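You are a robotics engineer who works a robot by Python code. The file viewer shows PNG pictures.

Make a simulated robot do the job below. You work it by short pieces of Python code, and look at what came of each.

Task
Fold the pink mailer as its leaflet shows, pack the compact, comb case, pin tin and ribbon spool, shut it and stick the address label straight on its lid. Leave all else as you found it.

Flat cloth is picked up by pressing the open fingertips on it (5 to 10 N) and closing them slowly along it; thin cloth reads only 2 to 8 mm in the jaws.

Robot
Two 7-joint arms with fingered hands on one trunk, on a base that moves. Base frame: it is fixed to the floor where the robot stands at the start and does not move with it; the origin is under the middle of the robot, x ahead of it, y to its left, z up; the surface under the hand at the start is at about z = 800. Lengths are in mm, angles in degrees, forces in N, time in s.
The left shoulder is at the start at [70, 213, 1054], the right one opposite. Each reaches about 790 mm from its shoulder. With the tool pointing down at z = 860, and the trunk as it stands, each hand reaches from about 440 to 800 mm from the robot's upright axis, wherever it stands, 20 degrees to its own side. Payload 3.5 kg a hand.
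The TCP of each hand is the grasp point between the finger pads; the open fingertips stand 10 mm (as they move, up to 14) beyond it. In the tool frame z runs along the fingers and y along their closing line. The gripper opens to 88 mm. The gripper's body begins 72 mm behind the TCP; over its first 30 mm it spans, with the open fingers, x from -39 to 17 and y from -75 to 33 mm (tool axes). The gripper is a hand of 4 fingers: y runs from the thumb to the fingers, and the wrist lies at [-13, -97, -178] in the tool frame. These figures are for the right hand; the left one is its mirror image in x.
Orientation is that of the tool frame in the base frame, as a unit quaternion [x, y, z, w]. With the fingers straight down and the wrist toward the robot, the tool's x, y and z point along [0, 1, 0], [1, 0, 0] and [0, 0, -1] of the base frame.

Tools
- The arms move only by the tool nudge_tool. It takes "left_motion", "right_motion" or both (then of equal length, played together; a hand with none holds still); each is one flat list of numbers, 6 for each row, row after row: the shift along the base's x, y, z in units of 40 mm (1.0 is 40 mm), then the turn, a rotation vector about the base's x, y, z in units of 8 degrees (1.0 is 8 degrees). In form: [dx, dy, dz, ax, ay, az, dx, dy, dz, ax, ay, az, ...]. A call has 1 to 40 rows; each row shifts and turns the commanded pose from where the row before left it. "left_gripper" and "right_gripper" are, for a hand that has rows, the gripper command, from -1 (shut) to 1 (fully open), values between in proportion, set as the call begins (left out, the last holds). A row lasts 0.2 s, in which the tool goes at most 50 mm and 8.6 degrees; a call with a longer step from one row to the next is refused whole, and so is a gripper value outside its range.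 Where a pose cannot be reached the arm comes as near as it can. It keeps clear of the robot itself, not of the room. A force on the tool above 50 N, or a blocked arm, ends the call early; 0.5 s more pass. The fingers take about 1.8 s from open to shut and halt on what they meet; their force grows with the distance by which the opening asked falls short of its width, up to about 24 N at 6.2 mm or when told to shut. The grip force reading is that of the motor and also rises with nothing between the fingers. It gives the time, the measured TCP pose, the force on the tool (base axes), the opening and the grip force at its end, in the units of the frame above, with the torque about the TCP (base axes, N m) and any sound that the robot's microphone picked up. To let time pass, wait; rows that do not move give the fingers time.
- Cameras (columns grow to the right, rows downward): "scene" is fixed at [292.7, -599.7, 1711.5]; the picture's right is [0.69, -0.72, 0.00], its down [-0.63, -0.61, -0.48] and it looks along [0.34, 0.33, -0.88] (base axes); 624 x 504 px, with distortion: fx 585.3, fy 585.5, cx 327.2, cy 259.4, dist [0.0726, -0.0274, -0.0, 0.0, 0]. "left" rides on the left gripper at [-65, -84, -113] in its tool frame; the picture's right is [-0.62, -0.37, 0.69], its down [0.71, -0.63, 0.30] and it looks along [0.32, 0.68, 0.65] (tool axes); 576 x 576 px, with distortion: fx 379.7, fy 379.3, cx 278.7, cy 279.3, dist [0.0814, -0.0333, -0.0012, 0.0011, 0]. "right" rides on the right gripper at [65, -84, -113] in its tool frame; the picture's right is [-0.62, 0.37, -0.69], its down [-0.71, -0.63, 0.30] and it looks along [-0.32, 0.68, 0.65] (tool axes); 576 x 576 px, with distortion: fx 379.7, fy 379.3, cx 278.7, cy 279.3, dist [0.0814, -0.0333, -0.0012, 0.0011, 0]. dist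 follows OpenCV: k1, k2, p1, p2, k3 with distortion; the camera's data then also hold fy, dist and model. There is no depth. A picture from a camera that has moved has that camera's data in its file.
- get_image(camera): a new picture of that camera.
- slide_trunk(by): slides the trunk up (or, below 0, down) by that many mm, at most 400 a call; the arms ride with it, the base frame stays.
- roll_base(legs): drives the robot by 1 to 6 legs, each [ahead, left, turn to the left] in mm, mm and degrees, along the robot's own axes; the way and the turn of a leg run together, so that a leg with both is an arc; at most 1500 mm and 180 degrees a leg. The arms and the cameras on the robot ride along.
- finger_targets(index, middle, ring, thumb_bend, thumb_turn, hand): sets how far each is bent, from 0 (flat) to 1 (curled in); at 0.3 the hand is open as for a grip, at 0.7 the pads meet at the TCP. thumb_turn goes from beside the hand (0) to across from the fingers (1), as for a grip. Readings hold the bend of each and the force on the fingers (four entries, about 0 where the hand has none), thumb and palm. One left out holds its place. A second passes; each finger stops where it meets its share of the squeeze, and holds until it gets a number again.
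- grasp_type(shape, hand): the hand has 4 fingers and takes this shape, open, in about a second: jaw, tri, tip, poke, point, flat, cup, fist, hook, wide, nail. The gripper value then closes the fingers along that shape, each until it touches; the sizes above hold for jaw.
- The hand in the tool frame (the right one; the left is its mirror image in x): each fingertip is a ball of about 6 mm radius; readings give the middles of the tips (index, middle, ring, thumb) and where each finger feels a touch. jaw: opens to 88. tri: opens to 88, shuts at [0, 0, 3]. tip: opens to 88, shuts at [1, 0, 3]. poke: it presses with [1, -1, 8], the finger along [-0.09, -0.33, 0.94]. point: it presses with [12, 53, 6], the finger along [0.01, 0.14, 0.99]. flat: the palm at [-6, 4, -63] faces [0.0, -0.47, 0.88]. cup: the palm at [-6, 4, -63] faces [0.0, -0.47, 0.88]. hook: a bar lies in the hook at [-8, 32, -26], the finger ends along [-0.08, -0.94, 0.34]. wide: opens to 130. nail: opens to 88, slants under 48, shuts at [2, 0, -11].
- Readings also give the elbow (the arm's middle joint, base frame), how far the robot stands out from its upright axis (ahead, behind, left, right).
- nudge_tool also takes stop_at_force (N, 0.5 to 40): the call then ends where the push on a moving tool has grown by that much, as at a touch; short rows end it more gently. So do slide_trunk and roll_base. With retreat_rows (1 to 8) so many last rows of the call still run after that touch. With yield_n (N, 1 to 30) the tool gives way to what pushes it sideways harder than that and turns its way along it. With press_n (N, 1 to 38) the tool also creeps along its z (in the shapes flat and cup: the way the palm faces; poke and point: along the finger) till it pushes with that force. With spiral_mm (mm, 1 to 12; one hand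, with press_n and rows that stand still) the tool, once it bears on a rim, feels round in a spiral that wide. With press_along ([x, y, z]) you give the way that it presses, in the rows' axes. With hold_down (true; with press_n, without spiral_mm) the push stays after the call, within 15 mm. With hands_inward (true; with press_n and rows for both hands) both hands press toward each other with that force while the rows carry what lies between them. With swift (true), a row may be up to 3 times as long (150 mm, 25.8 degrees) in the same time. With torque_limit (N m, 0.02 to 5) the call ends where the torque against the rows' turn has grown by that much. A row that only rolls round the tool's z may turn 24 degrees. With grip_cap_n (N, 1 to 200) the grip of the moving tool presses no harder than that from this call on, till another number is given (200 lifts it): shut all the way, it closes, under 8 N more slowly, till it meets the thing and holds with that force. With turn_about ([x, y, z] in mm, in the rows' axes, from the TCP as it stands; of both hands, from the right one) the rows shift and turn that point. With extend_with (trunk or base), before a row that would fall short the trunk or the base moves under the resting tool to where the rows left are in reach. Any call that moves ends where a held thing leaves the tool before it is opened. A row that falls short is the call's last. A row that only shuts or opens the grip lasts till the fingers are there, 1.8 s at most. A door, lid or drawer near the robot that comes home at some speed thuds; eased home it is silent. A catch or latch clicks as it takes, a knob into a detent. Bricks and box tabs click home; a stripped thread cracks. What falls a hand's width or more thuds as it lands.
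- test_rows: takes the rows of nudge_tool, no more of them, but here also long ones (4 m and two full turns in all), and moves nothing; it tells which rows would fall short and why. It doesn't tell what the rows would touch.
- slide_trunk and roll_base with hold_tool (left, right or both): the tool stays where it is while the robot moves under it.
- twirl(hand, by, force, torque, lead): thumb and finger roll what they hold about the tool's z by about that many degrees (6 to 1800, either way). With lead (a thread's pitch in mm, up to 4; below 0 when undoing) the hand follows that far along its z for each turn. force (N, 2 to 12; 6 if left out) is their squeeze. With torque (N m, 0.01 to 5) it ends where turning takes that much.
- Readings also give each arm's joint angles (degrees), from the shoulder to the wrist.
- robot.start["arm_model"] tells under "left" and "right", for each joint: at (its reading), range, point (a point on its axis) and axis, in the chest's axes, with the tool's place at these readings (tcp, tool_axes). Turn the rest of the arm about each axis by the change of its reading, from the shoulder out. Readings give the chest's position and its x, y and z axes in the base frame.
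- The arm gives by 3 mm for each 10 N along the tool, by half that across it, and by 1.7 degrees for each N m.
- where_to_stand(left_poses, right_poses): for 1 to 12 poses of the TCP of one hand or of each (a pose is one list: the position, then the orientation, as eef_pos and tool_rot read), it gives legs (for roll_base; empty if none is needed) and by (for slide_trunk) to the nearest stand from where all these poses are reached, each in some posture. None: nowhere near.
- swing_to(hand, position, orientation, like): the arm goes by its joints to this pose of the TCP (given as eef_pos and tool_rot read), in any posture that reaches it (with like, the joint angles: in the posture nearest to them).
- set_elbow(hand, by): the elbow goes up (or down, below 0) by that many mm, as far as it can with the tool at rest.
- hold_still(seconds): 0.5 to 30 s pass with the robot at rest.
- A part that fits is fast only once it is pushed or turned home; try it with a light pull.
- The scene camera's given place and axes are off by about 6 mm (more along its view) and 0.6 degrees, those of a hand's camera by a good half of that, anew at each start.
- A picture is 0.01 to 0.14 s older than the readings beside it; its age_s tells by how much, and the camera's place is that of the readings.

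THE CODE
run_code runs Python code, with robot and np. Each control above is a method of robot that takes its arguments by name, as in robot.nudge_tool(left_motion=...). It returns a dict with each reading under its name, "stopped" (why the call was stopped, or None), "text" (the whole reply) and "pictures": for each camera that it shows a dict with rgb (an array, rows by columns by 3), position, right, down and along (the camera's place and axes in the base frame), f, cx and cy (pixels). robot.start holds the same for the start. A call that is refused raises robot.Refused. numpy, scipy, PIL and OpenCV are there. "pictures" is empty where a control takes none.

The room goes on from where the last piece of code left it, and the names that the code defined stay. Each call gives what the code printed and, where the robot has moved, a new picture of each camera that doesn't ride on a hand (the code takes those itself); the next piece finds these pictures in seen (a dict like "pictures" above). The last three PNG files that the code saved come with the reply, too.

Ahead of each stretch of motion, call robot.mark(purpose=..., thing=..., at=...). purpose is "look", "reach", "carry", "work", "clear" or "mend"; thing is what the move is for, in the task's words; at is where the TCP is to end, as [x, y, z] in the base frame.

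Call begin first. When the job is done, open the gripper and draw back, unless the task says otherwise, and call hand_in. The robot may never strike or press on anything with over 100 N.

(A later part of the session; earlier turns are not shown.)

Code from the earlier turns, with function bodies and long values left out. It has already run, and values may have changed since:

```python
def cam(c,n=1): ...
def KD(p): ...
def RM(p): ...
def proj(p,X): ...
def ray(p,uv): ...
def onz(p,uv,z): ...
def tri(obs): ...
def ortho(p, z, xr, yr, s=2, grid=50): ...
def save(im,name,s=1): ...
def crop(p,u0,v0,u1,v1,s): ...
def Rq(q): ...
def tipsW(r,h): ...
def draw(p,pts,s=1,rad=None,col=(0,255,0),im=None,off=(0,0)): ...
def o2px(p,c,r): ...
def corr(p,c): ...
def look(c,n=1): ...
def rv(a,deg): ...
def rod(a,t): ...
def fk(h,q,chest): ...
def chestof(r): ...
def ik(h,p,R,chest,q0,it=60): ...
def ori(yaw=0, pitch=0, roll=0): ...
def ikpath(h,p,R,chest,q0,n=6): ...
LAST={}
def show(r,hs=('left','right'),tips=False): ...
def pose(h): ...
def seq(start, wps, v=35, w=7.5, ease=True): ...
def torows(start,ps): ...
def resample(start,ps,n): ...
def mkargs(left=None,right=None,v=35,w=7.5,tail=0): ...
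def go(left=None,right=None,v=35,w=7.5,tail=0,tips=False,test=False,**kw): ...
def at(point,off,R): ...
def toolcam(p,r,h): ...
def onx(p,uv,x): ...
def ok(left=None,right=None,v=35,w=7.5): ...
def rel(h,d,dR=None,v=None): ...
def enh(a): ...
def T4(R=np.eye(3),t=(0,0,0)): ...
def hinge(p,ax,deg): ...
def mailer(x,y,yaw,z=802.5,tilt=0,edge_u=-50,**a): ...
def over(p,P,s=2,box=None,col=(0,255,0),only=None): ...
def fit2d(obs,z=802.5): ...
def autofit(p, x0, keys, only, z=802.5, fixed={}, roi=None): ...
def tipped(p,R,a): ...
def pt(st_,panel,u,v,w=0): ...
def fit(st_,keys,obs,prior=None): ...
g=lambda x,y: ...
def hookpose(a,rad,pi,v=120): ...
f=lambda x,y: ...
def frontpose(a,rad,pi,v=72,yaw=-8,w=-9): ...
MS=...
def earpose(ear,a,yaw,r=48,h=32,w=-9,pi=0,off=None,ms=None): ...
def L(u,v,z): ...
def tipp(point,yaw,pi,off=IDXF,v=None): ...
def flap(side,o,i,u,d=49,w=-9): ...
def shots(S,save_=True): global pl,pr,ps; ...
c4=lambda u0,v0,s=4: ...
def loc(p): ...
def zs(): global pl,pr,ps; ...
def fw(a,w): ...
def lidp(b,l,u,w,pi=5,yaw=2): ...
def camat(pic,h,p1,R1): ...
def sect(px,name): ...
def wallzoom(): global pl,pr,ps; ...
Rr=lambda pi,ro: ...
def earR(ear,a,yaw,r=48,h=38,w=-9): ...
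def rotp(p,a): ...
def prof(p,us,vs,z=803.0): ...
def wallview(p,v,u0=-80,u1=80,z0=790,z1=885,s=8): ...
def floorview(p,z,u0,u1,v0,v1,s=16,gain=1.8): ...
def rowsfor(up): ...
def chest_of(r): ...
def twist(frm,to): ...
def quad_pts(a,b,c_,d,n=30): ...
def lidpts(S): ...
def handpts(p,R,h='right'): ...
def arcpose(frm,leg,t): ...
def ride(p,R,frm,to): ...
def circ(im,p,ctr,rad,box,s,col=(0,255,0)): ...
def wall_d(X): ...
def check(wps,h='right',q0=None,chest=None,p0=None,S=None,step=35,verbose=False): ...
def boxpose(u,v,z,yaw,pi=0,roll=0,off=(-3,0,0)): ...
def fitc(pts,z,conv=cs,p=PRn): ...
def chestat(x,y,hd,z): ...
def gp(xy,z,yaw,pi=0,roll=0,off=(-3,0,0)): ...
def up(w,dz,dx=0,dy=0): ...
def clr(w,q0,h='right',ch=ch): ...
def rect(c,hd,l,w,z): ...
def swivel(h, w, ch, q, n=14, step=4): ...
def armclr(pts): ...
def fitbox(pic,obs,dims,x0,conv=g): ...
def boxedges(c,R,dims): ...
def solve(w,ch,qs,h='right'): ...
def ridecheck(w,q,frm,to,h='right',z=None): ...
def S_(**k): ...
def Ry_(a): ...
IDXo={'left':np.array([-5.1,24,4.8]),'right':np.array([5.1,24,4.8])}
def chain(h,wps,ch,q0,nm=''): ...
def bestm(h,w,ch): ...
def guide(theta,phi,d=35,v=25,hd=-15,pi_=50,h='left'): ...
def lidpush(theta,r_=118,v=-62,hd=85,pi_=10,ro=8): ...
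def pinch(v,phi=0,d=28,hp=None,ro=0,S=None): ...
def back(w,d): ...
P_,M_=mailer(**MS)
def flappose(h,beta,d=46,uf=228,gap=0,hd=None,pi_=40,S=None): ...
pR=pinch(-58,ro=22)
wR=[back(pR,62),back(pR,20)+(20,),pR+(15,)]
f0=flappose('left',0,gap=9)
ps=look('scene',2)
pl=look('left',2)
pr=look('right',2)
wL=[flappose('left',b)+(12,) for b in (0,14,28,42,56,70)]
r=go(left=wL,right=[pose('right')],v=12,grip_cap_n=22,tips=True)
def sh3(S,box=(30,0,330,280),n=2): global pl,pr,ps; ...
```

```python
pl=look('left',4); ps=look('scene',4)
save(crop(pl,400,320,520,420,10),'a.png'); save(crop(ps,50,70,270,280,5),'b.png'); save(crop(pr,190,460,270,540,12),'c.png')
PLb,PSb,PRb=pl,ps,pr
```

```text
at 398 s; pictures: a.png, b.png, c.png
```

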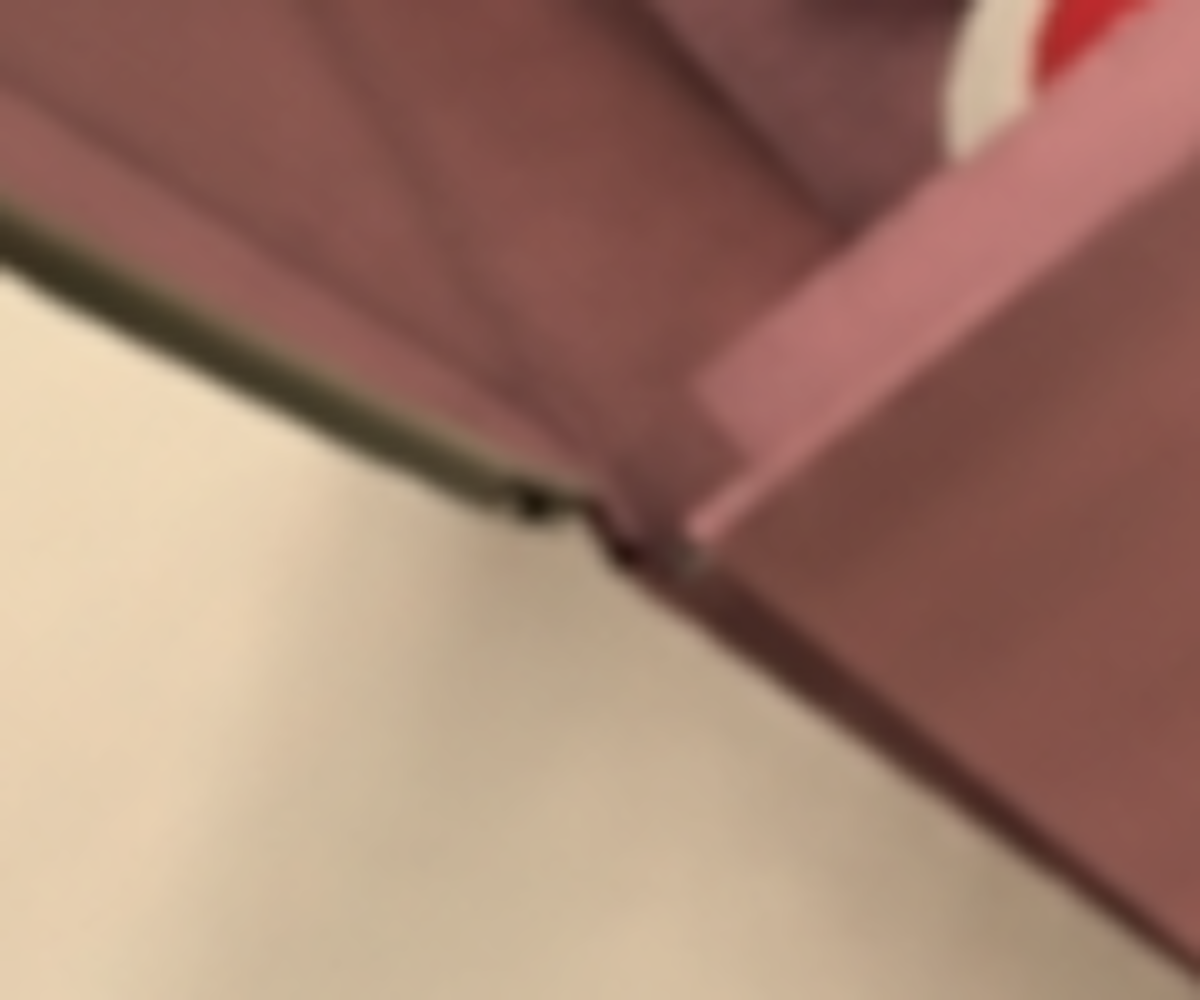

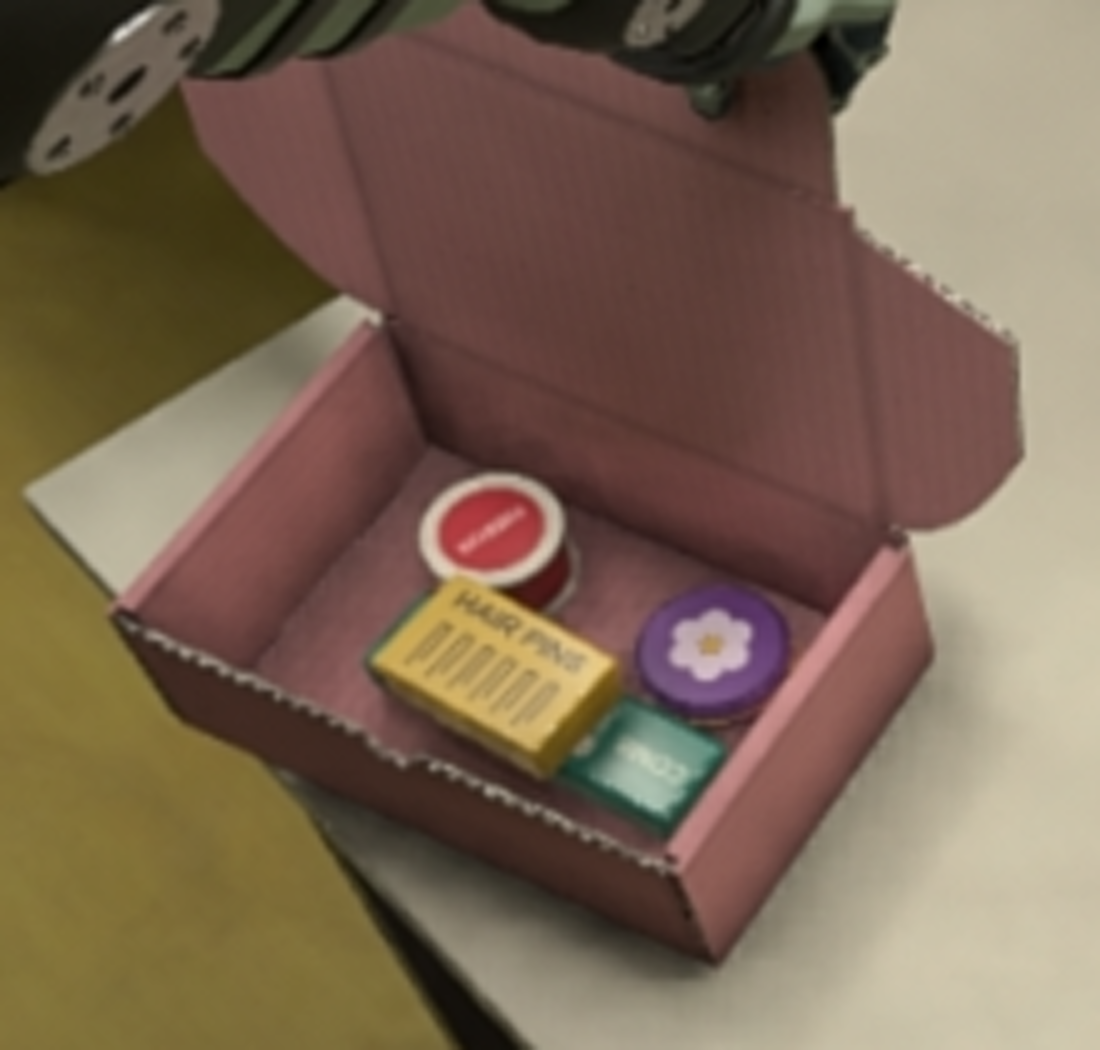

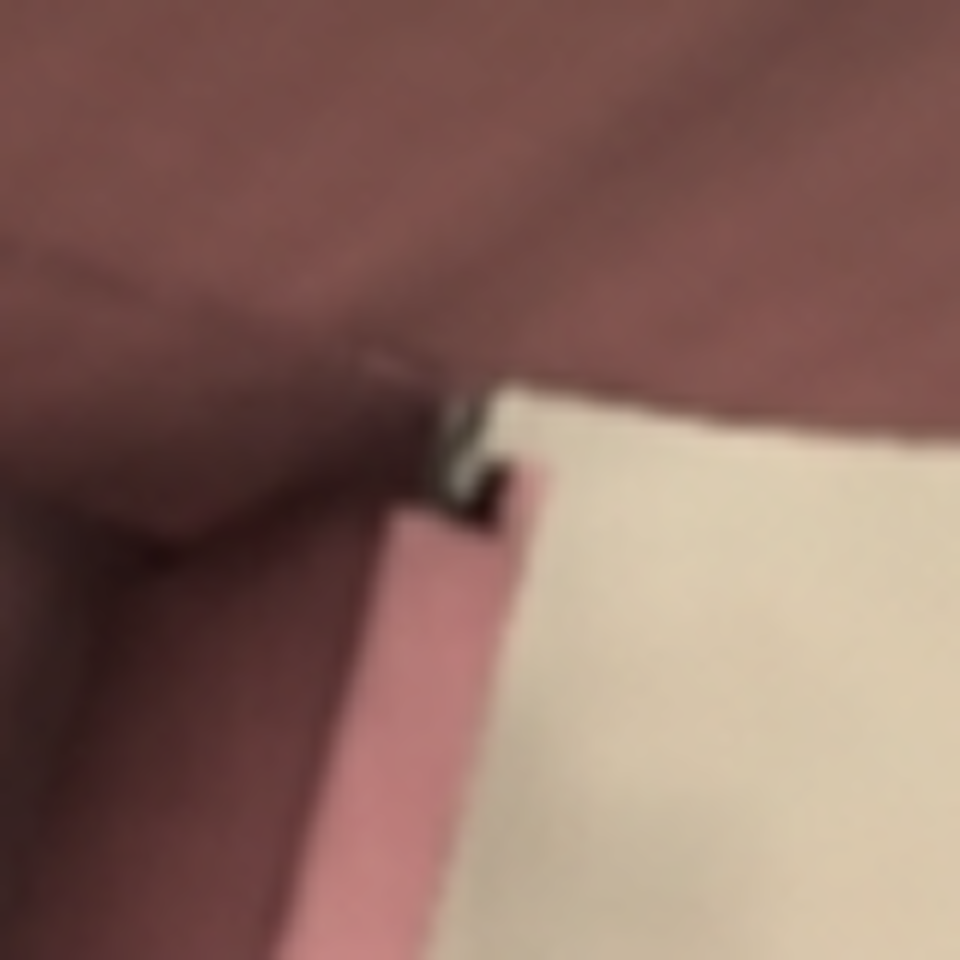

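```python
cs_=c4(50,70,5)
obs=[('front',(-142,114),ps,cs_(122,610)),('front',(-142,-114),ps,cs_(672,862)),('floor',(-75,-117),ps,cs_(715,962)),('floor',(-75,117),ps,cs_(185,716)),('floor',(75,-117),ps,cs_(931,655)),
('lid',(285,-104),ps,cs_(850,210)),('dR',(258,-163),ps,cs_(1015,345)),('dR',(203,-163),ps,cs_(1022,452)),('dL',(203,163),ps,cs_(198,135)),
('lid',(285,104),pl,g(440,432)),('dL',(258,163),pl,g(503,502)),('dL',(278,104),pl,g(463,452)),('lid',(285,-104),pr,g(631,837)),('dR',(258,-163),pr,g(775,948)),('dR',(203,-163),pr,g(678,991)),('tuck',(346,78),pl,g(272,316))]
S1=fit(S_(dL=10,dR=0,t=5),['x','y','yaw','b','lid','dL','dR','t','tilt'],obs)
save(over(ps,mailer(**S1)[0],4,(30,0,330,280)),'a.png',1); save(over(pl,mailer(**S1)[0],2),'b.png',1)
r=robot.hold_still(seconds=0.6) if False else None
print(LAST['left_ft_force'],LAST['right_ft_force'],LAST['right_moment'])
```

```text
{'x': 527.9, 'y': 47.3, 'yaw': 17.3, 'tilt': 0.2, 'b': 84.1, 'lid': -0.3, 'f': 89.5, 'feL': 90, 'beL': 90, 'oL': 90, 'iL': 180, 'beR': 90, 'feR': 90, 'oR': 90, 'iR': 180, 'dL': 11.3, 'dR': 0.3, 't': -5.2} res [2.2 0.3 1.8 2.1 2.7 1.4 2.3 2.1 4.6 1.1 1.1 1.1 1.  1.3 1.5 0. ]
[1.9, 1.4, -0.3] [-0.5, -1.2, -0.5] [-0.04, -0.03, 0.21]
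at 398 s; pictures: a.png, b.png
```

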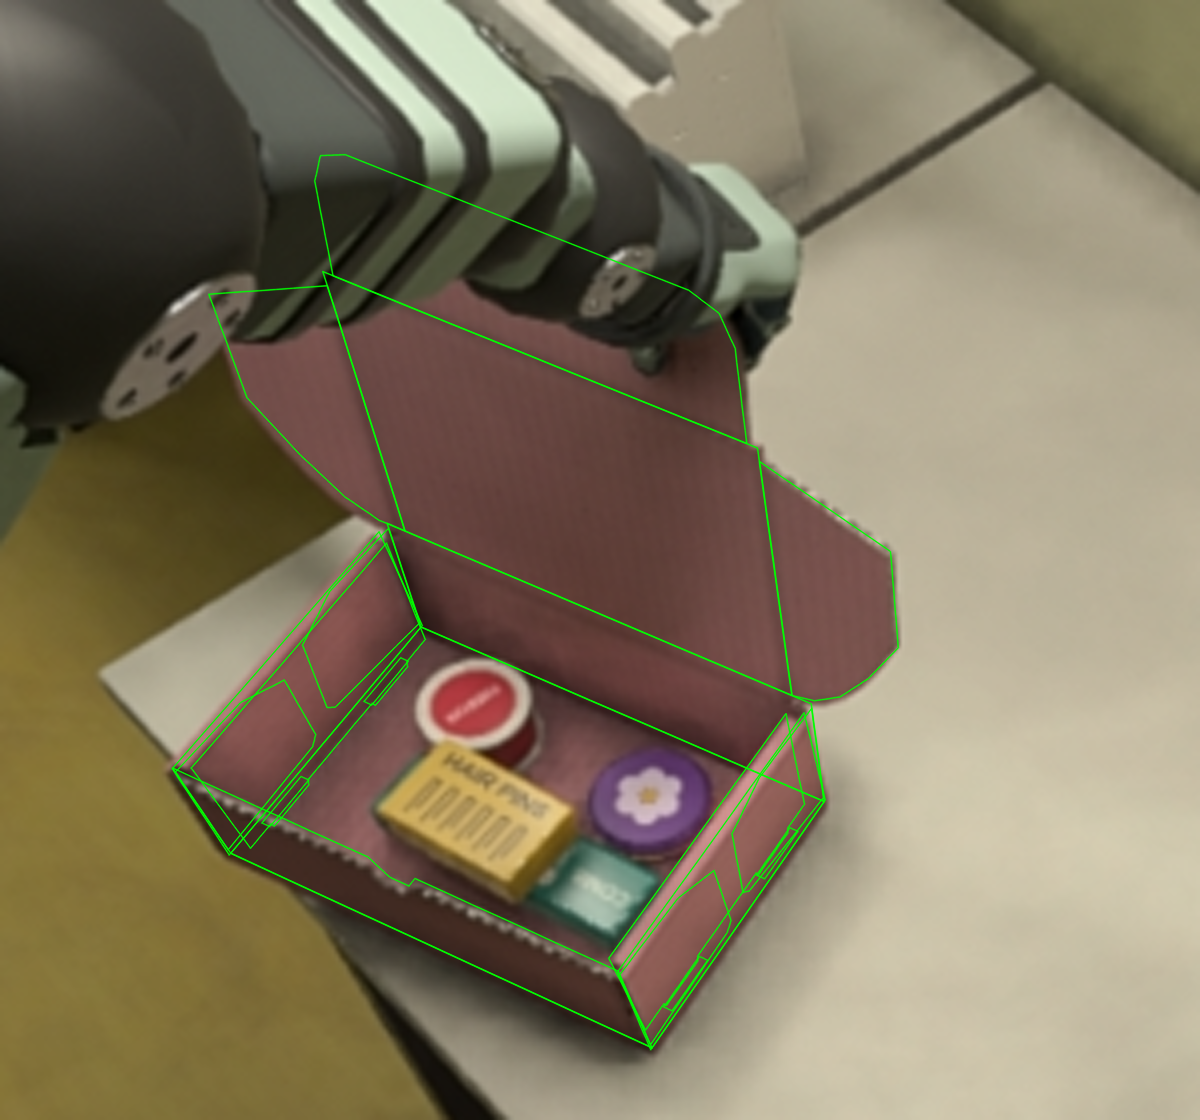

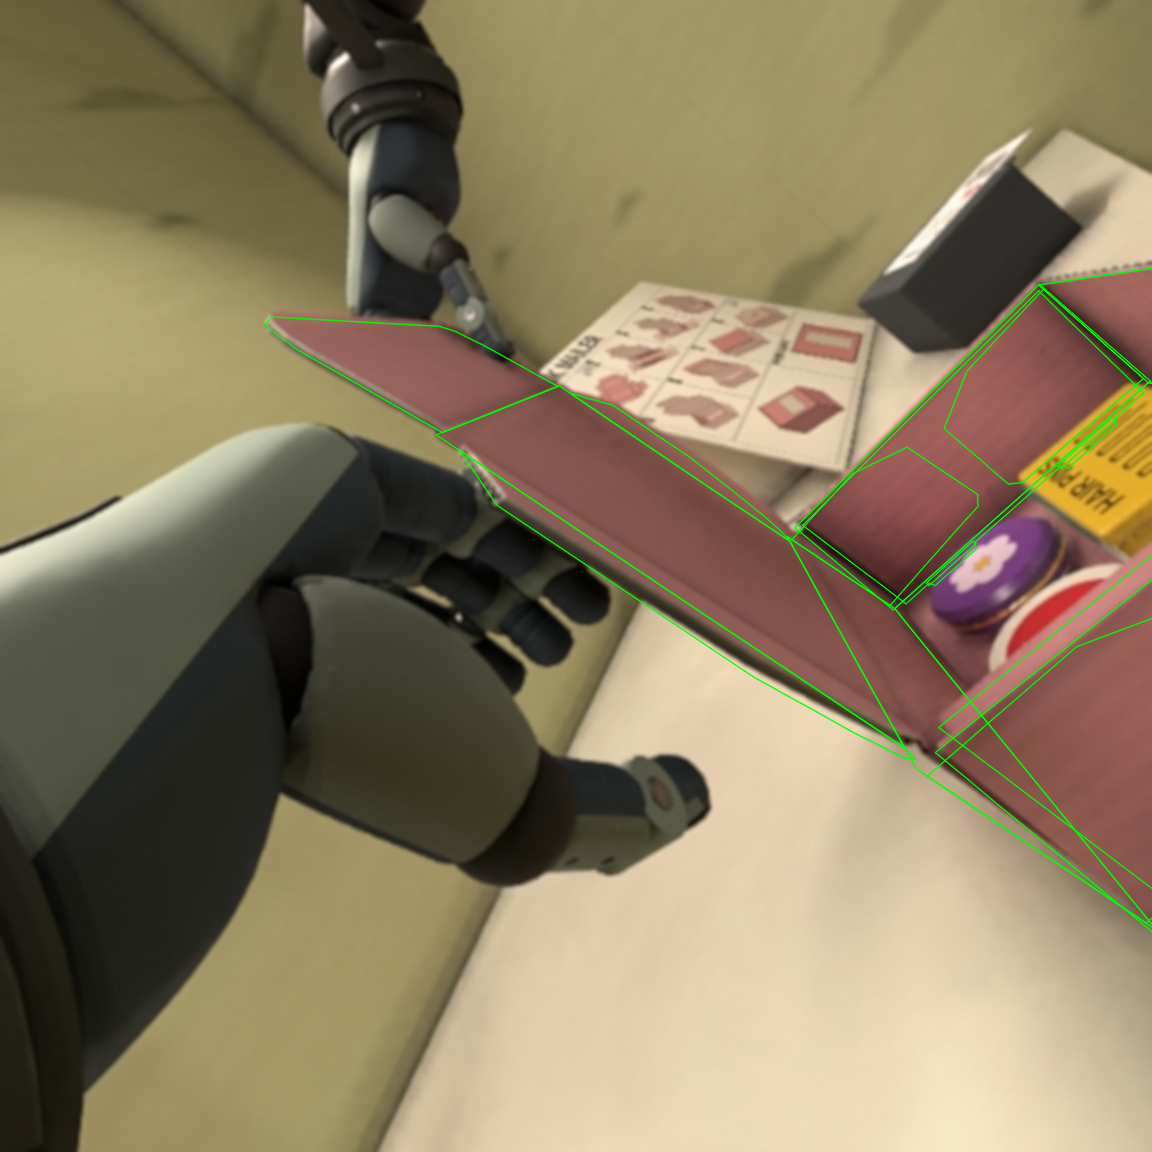

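```python
robot.mark(purpose='mend',thing='mailer',at=pR[0].round().tolist())
p0,R0=pose('right')
wL=[flappose('left',42)+(14,),flappose('left',14)+(14,),flappose('left',0,gap=12)+(14,)]
r=go(left=wL,right=[(p0+[0,2,0],rv([0,0,1],-9)@R0)],v=14,tail=1,tips=True)
sh3(MS)
```

```text
t 400.0 stopped: None
left [641.  248.6 942.4] yaw/pitch/roll [-77.2  40.2  -0.4] F [1.0, -1.3, 0.1] M [-0.04, -0.03, 0.0] w 35.3 ff [0.3, 0.0, 0.0, 0.0, 0.1, 0.0] q [ 70.  33.  70.  45. -23. -64. -96.]
   bend [0.54, 0.54, 0.54, 0.53, 1.0] tips [[-5.4, 22.9, 4.2], [8.4, 22.9, 3.4], [22.8, 24.5, 0.2], [0.5, -24.8, 1.9]] 
   W [[640.3, 227.7, 954.0], [653.6, 231.3, 954.5], [667.5, 235.3, 957.9], [637.4, 266.0, 924.9]]
right [ 645.5   21.8 1041.9] yaw/pitch/roll [-5.6 -5.2 22. ] F [0.3, -0.3, 0.2] M [0.04, 0.01, 0.16] w 0.0 ff [10.6, 4.4, 6.9, 0.0, 22.0, 0.0] q [130.  16.  28. 102.  17.   5.   9.]
   bend [0.7, 0.71, 0.71, 0.69, 1.0] tips [[7.2, 1.3, 3.1], [-10.9, 3.2, 3.0], [-23.9, 2.5, 0.0], [0.8, -7.0, 1.7]] 
   W [[647.3, 29.5, 1041.6], [647.5, 12.7, 1034.8], [645.8, -0.4, 1032.7], [638.5, 23.6, 1041.2]]
   left_touch : [[-13.3, 33.3, -30.2], None, None, None]
   right_touch : [[6.4, -1.7, 3.3], [-9.8, -1.0, 3.0], [-23.3, 0.4, 0.1], [0.9, -4.2, 3.2]]
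   left joints allow a turn about the tool's z of : [20.0, -190.0]
   right joints allow a turn about the tool's z of : [120.0, -120.0]
   stops so far : 1, the hardest at 51 N
at 400 s; pictures: scene, a.png, b.png, c.png
```

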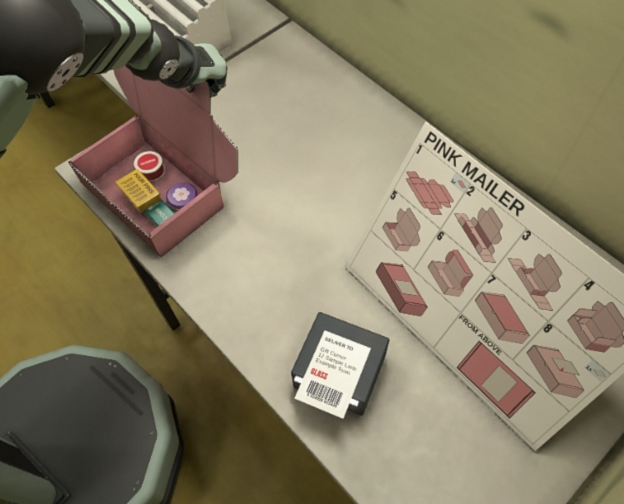

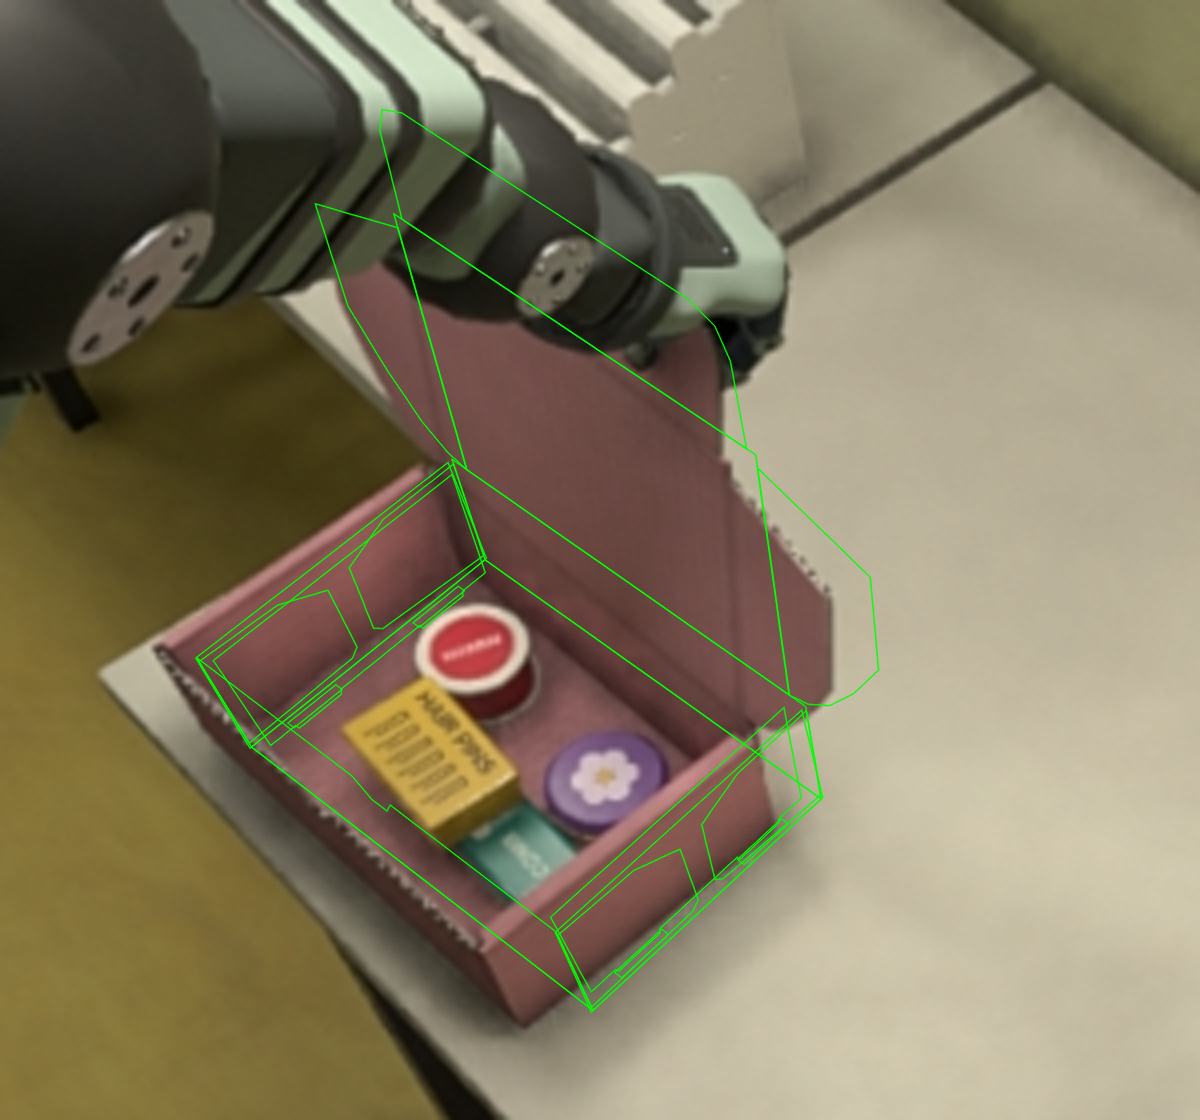

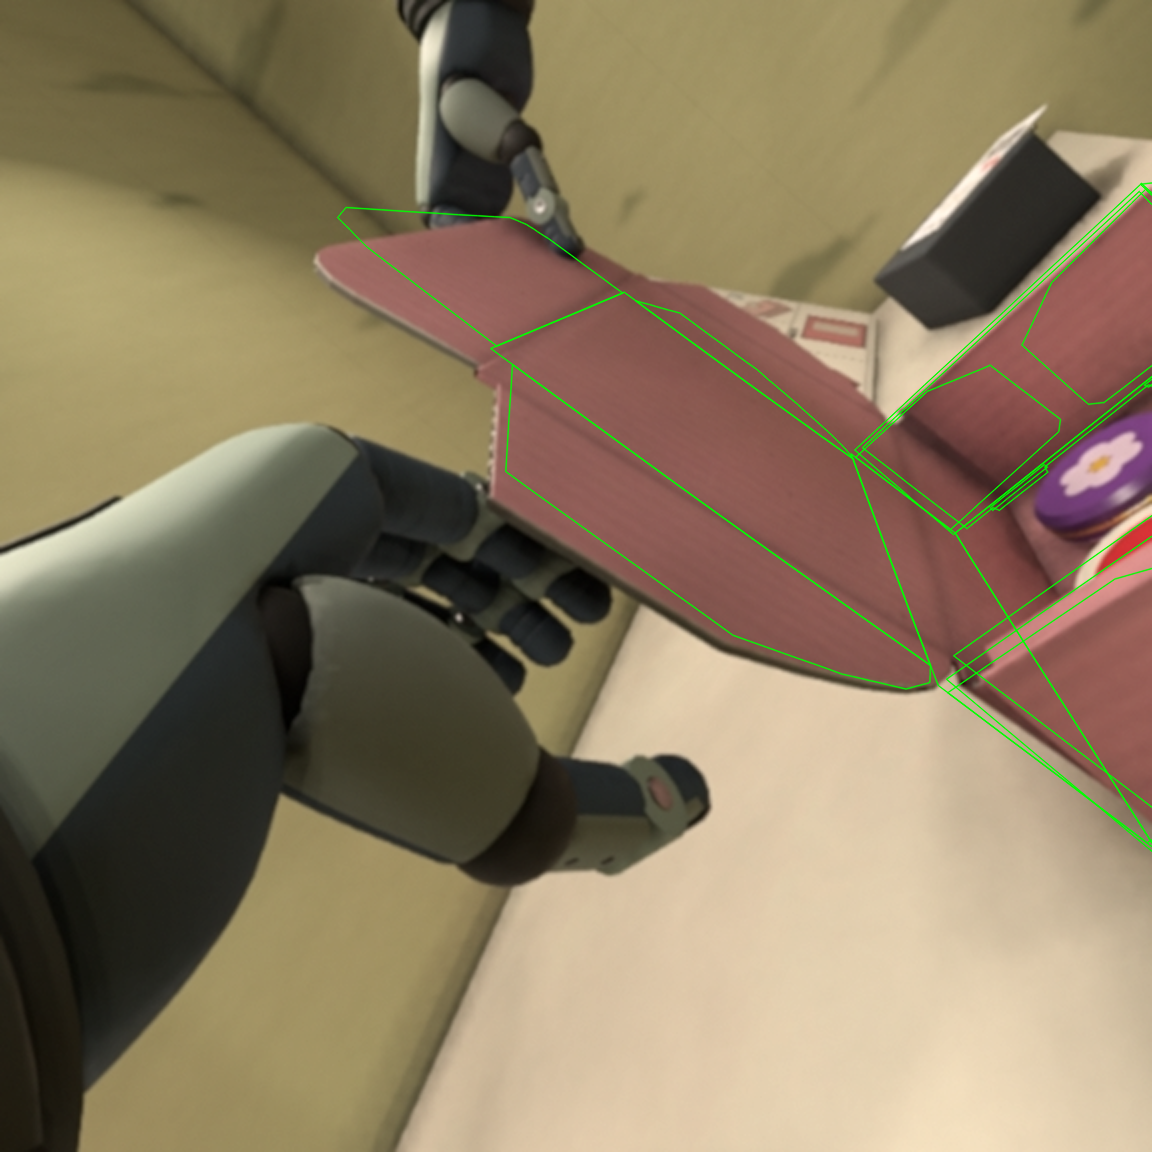

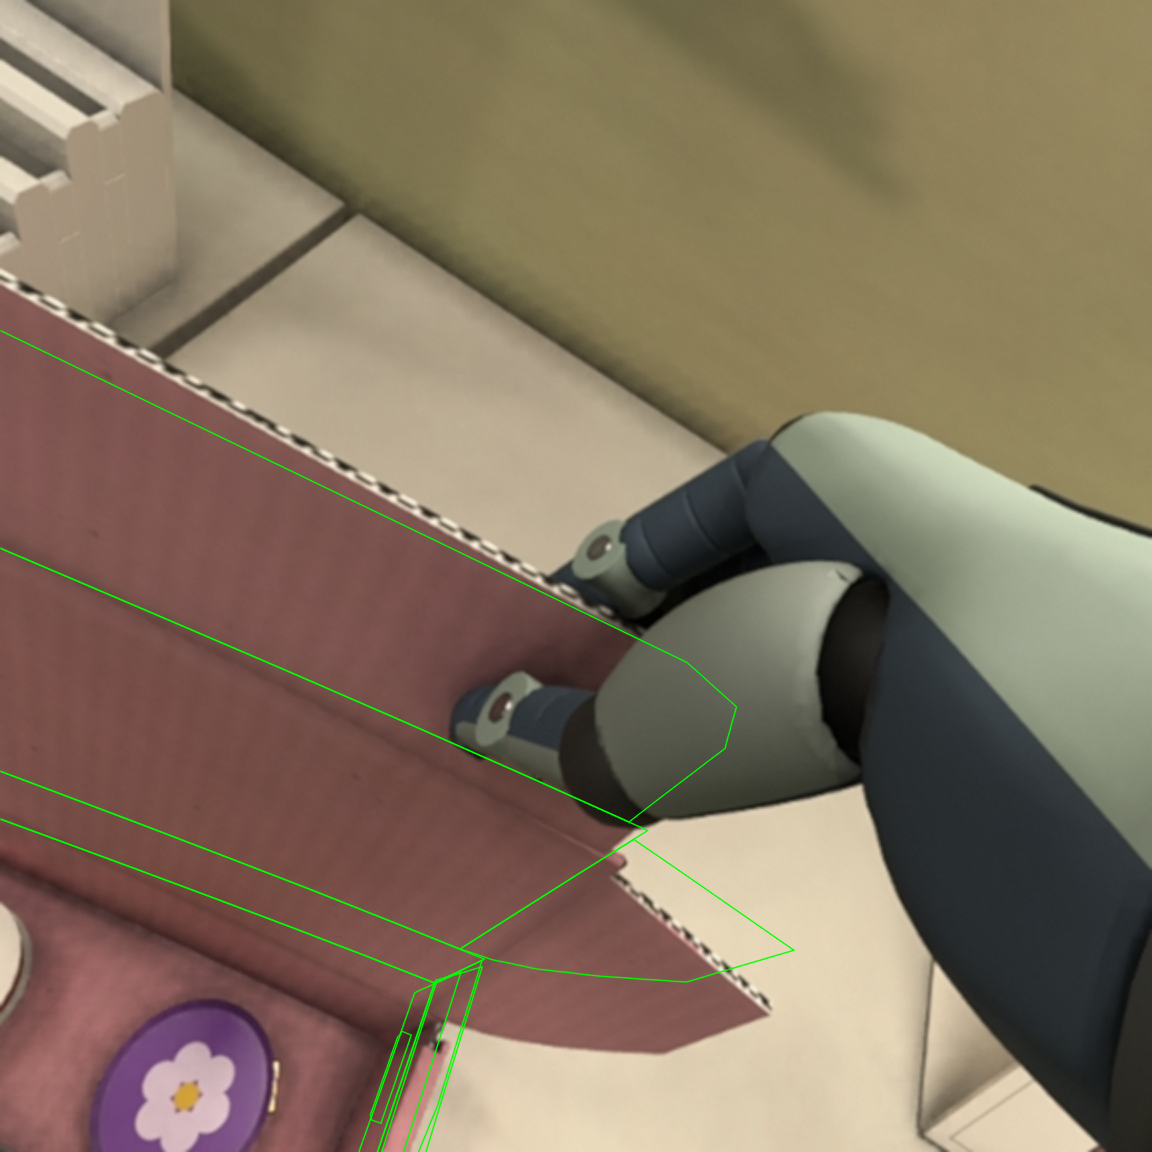

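```python
ps=look('scene',4); save(crop(ps,50,60,270,280,5),'b.png')
print([ (k,LAST[k]) for k in LAST if 'mean' in k or 'sound' in k])
```

```text
[('left_mean force', [-0.15, -0.07, -0.12]), ('right_mean force', [0.06, -0.24, 0.25])]
at 400 s; pictures: b.png
```

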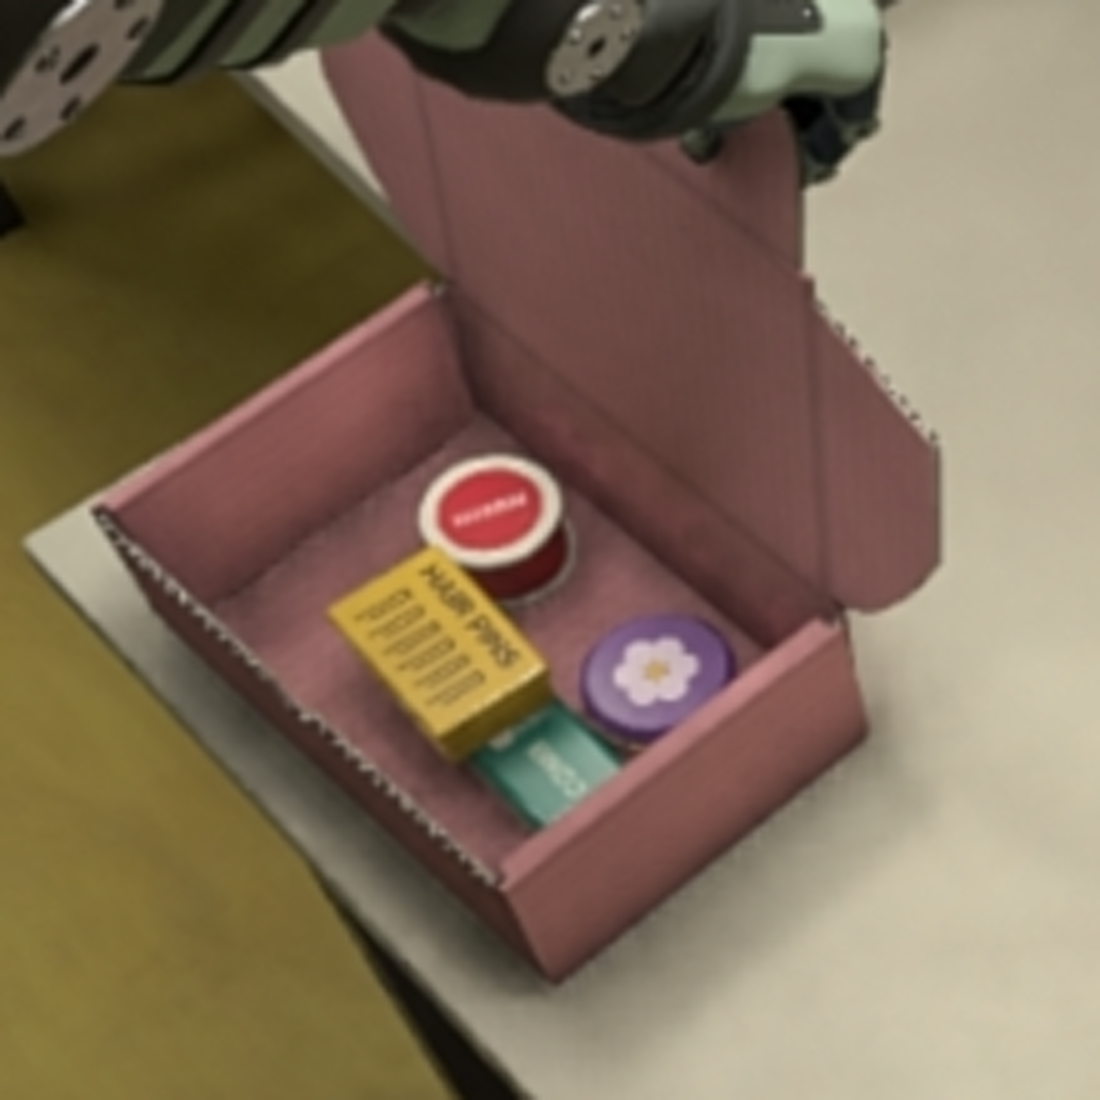

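```python
cs_=c4(50,60,5)
obs=[('front',(-142,114),ps,cs_(103,515)),('front',(-142,-114),ps,cs_(498,880)),('floor',(-75,-117),ps,cs_(556,982)),('floor',(-75,117),ps,cs_(160,615)),('floor',(75,-117),ps,cs_(866,732)),
('lid',(285,-104),ps,cs_(808,278)),('dR',(258,-163),ps,cs_(938,443)),('dR',(203,-163),ps,cs_(940,560)),('lid',(142,-104),ps,cs_(825,590)),('lid',(142,104),ps,cs_(455,290)),('floor',(71,108),ps,cs_(478,408)),
('lid',(285,104),pl,g(477,373)),('dL',(258,163),pl,g(490,503)),('dL',(278,104),pl,g(497,386)),('dL',(203,163),pl,g(722,648)),('lid',(285,-104),pr,g(624,862)),('dR',(258,-163),pr,g(770,1010)),('dR',(203,-163),pr,g(665,1052)),('tuck',(346,78),pl,g(322,252)),('lid',(142,104),pl,g(935,660)),('floor',(71,-108),pl,g(1000,490))]
S1=fit(S_(dL=10,dR=0,t=5),['x','y','yaw','b','lid','dL','dR','t','tilt','z'][:9],obs)
save(over(ps,mailer(**S1)[0],4,(30,0,330,280)),'a.png',1); save(over(pl,mailer(**S1)[0],2),'b.png',1)
```

```text
{'x': 532.0, 'y': 81.2, 'yaw': 0.5, 'tilt': 1.0, 'b': 84.1, 'lid': -4.9, 'f': 89.5, 'feL': 90, 'beL': 90, 'oL': 90, 'iL': 180, 'beR': 90, 'feR': 90, 'oR': 90, 'iR': 180, 'dL': 2.7, 'dR': -0.8, 't': -4.1} res [3.7 1.7 2.  0.8 2.1 0.8 0.8 1.3 1.6 2.7 1.8 2.1 3.1 1.3 0.7 0.9 0.6 1.6 0.2 2.9 5.8]
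at 400 s; pictures: a.png, b.png
```

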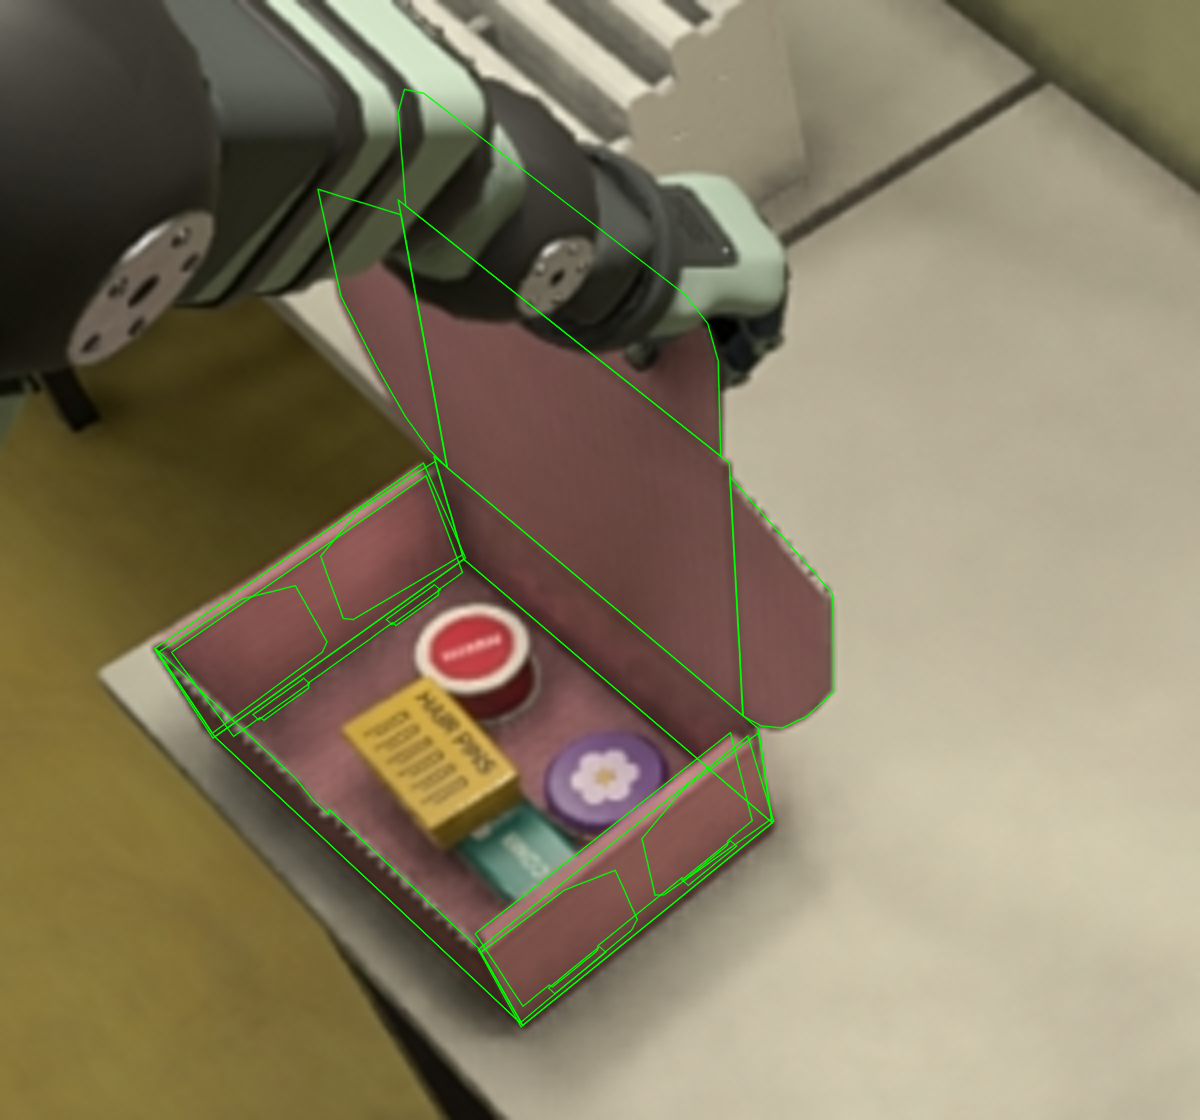

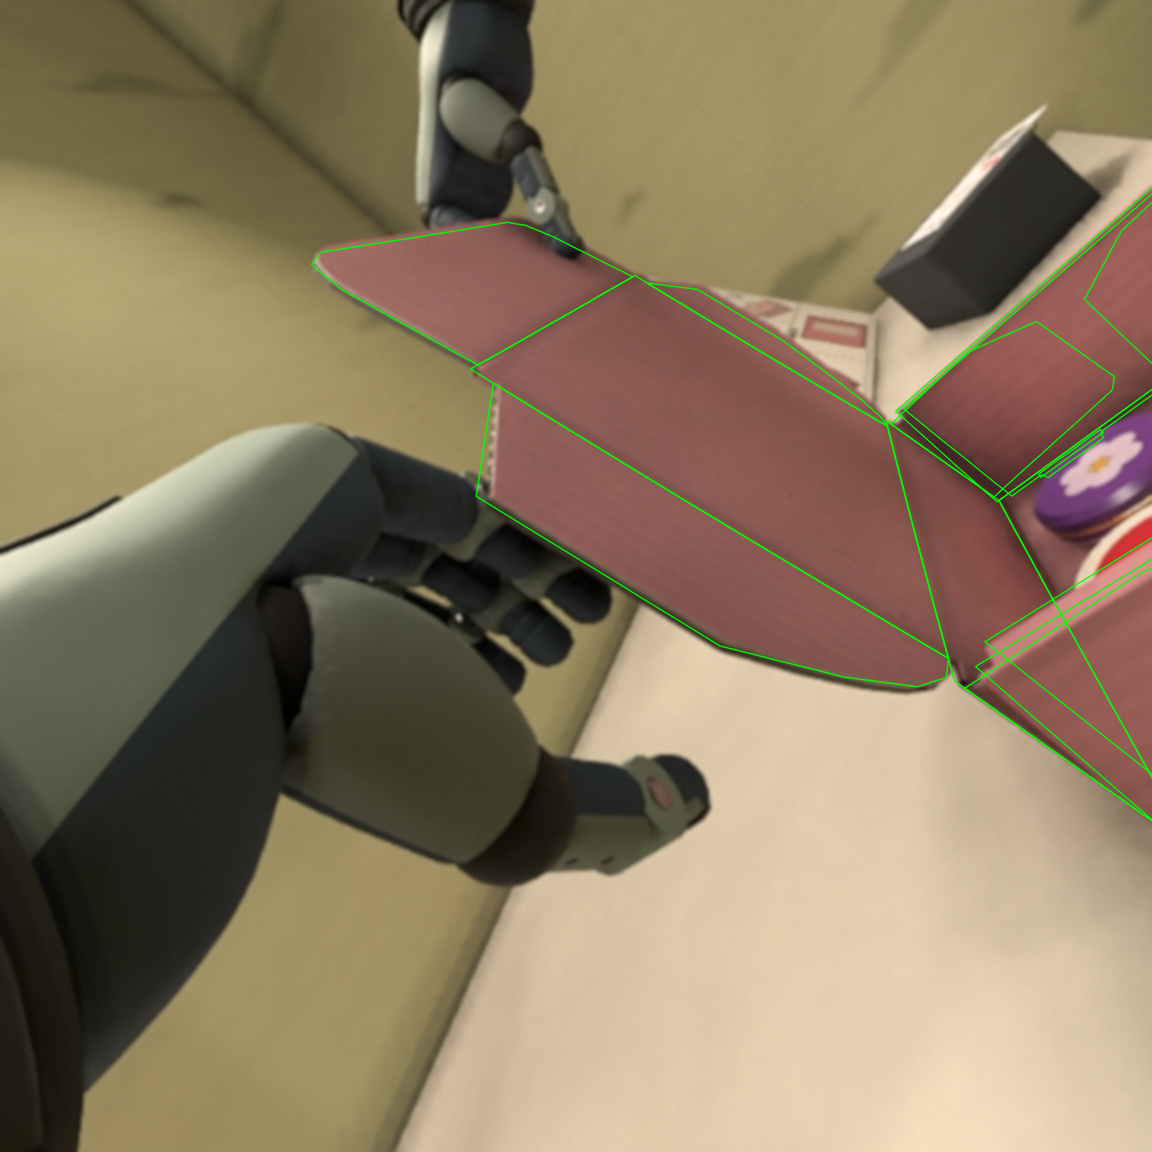

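```python
MS.update(x=532,y=81,yaw=0.5,b=87,lid=-1.5,tilt=0); P_,M_=mailer(**MS)
pR=pinch(40,ro=20,d=24)
robot.mark(purpose='mend',thing='mailer lid tuck',at=pR[0].round().tolist())
a=pinch(-58,ro=22,d=28); print(a[0].round(1),pR[0].round(1))
wR=[(a[0]+[8,0,0],a[1],5),(a[0]+[2,3,1],a[1],5),pR+(25,)]
check(wR); 
if ok(right=wR):
    r=go(right=wR,right_gripper=-0.3,tips=True)
    sh3(MS)
```

```text
[ 623.7   22.7 1043.7] [ 622.5  120.8 1039.7]
0 [ 632.   23. 1044.] stand hand/arm [303. 348.] lid hand/arm [ 17. 125.] wall 359.0 ikerr 0 q [130.  18.  28. 104.  14.   5.   4.] elbow [ 391. -195. 1417.]
1 [ 626.   26. 1045.] stand hand/arm [308. 354.] lid hand/arm [ 14. 127.] wall 365.0 ikerr 0 q [131.  18.  28. 106.  15.   6.   5.] elbow [ 389. -194. 1419.]
2 [ 623.  121. 1040.] stand hand/arm [336. 376.] lid hand/arm [  5. 117.] wall 367.0 ikerr 0 q [127.   3.  36.  97.  22.   4.  16.] elbow [ 401. -112. 1411.]
t 402.2 stopped: None
left [641.1 250.5 942.3] yaw/pitch/roll [-77.2  40.2  -0.4] F [-0.3, -0.5, -0.3] M [0.01, -0.01, 0.04] w 35.3 ff [0.0, 0.1, 0.1, 0.0, 0.1, 0.0] q [ 70.  33.  70.  45. -23. -64. -96.]
   bend [0.54, 0.54, 0.54, 0.53, 1.0] tips [[-5.4, 22.9, 4.2], [8.4, 22.9, 3.4], [22.8, 24.5, 0.2], [0.5, -24.8, 1.9]] 
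   W [[640.4, 229.6, 953.9], [653.7, 233.2, 954.4], [667.6, 237.2, 957.8], [637.5, 267.9, 924.8]]
right [ 621.3  121.7 1041. ] yaw/pitch/roll [-1.5 -4.6 19.7] F [0.3, 0.5, 0.0] M [0.0, -0.03, 0.0] w 28.0 ff [0.1, 0.1, 0.0, 0.0, 0.1, 0.0] q [128.   2.  36.  98.  23.   5.  18.]
   bend [0.56, 0.56, 0.56, 0.57, 1.0] tips [[4.4, 20.9, 2.8], [-8.8, 21.2, 4.5], [-22.8, 21.7, 0.7], [0.0, -22.2, 3.1]] 
   W [[642.0, 126.8, 1038.3], [641.9, 115.0, 1032.2], [642.3, 100.5, 1031.0], [598.9, 122.7, 1039.8]]
   right joints allow a turn about the tool's z of : [60.0, -140.0]
   stops so far : 1, the hardest at 51 N
at 402 s; pictures: scene, a.png, b.png, c.png
```

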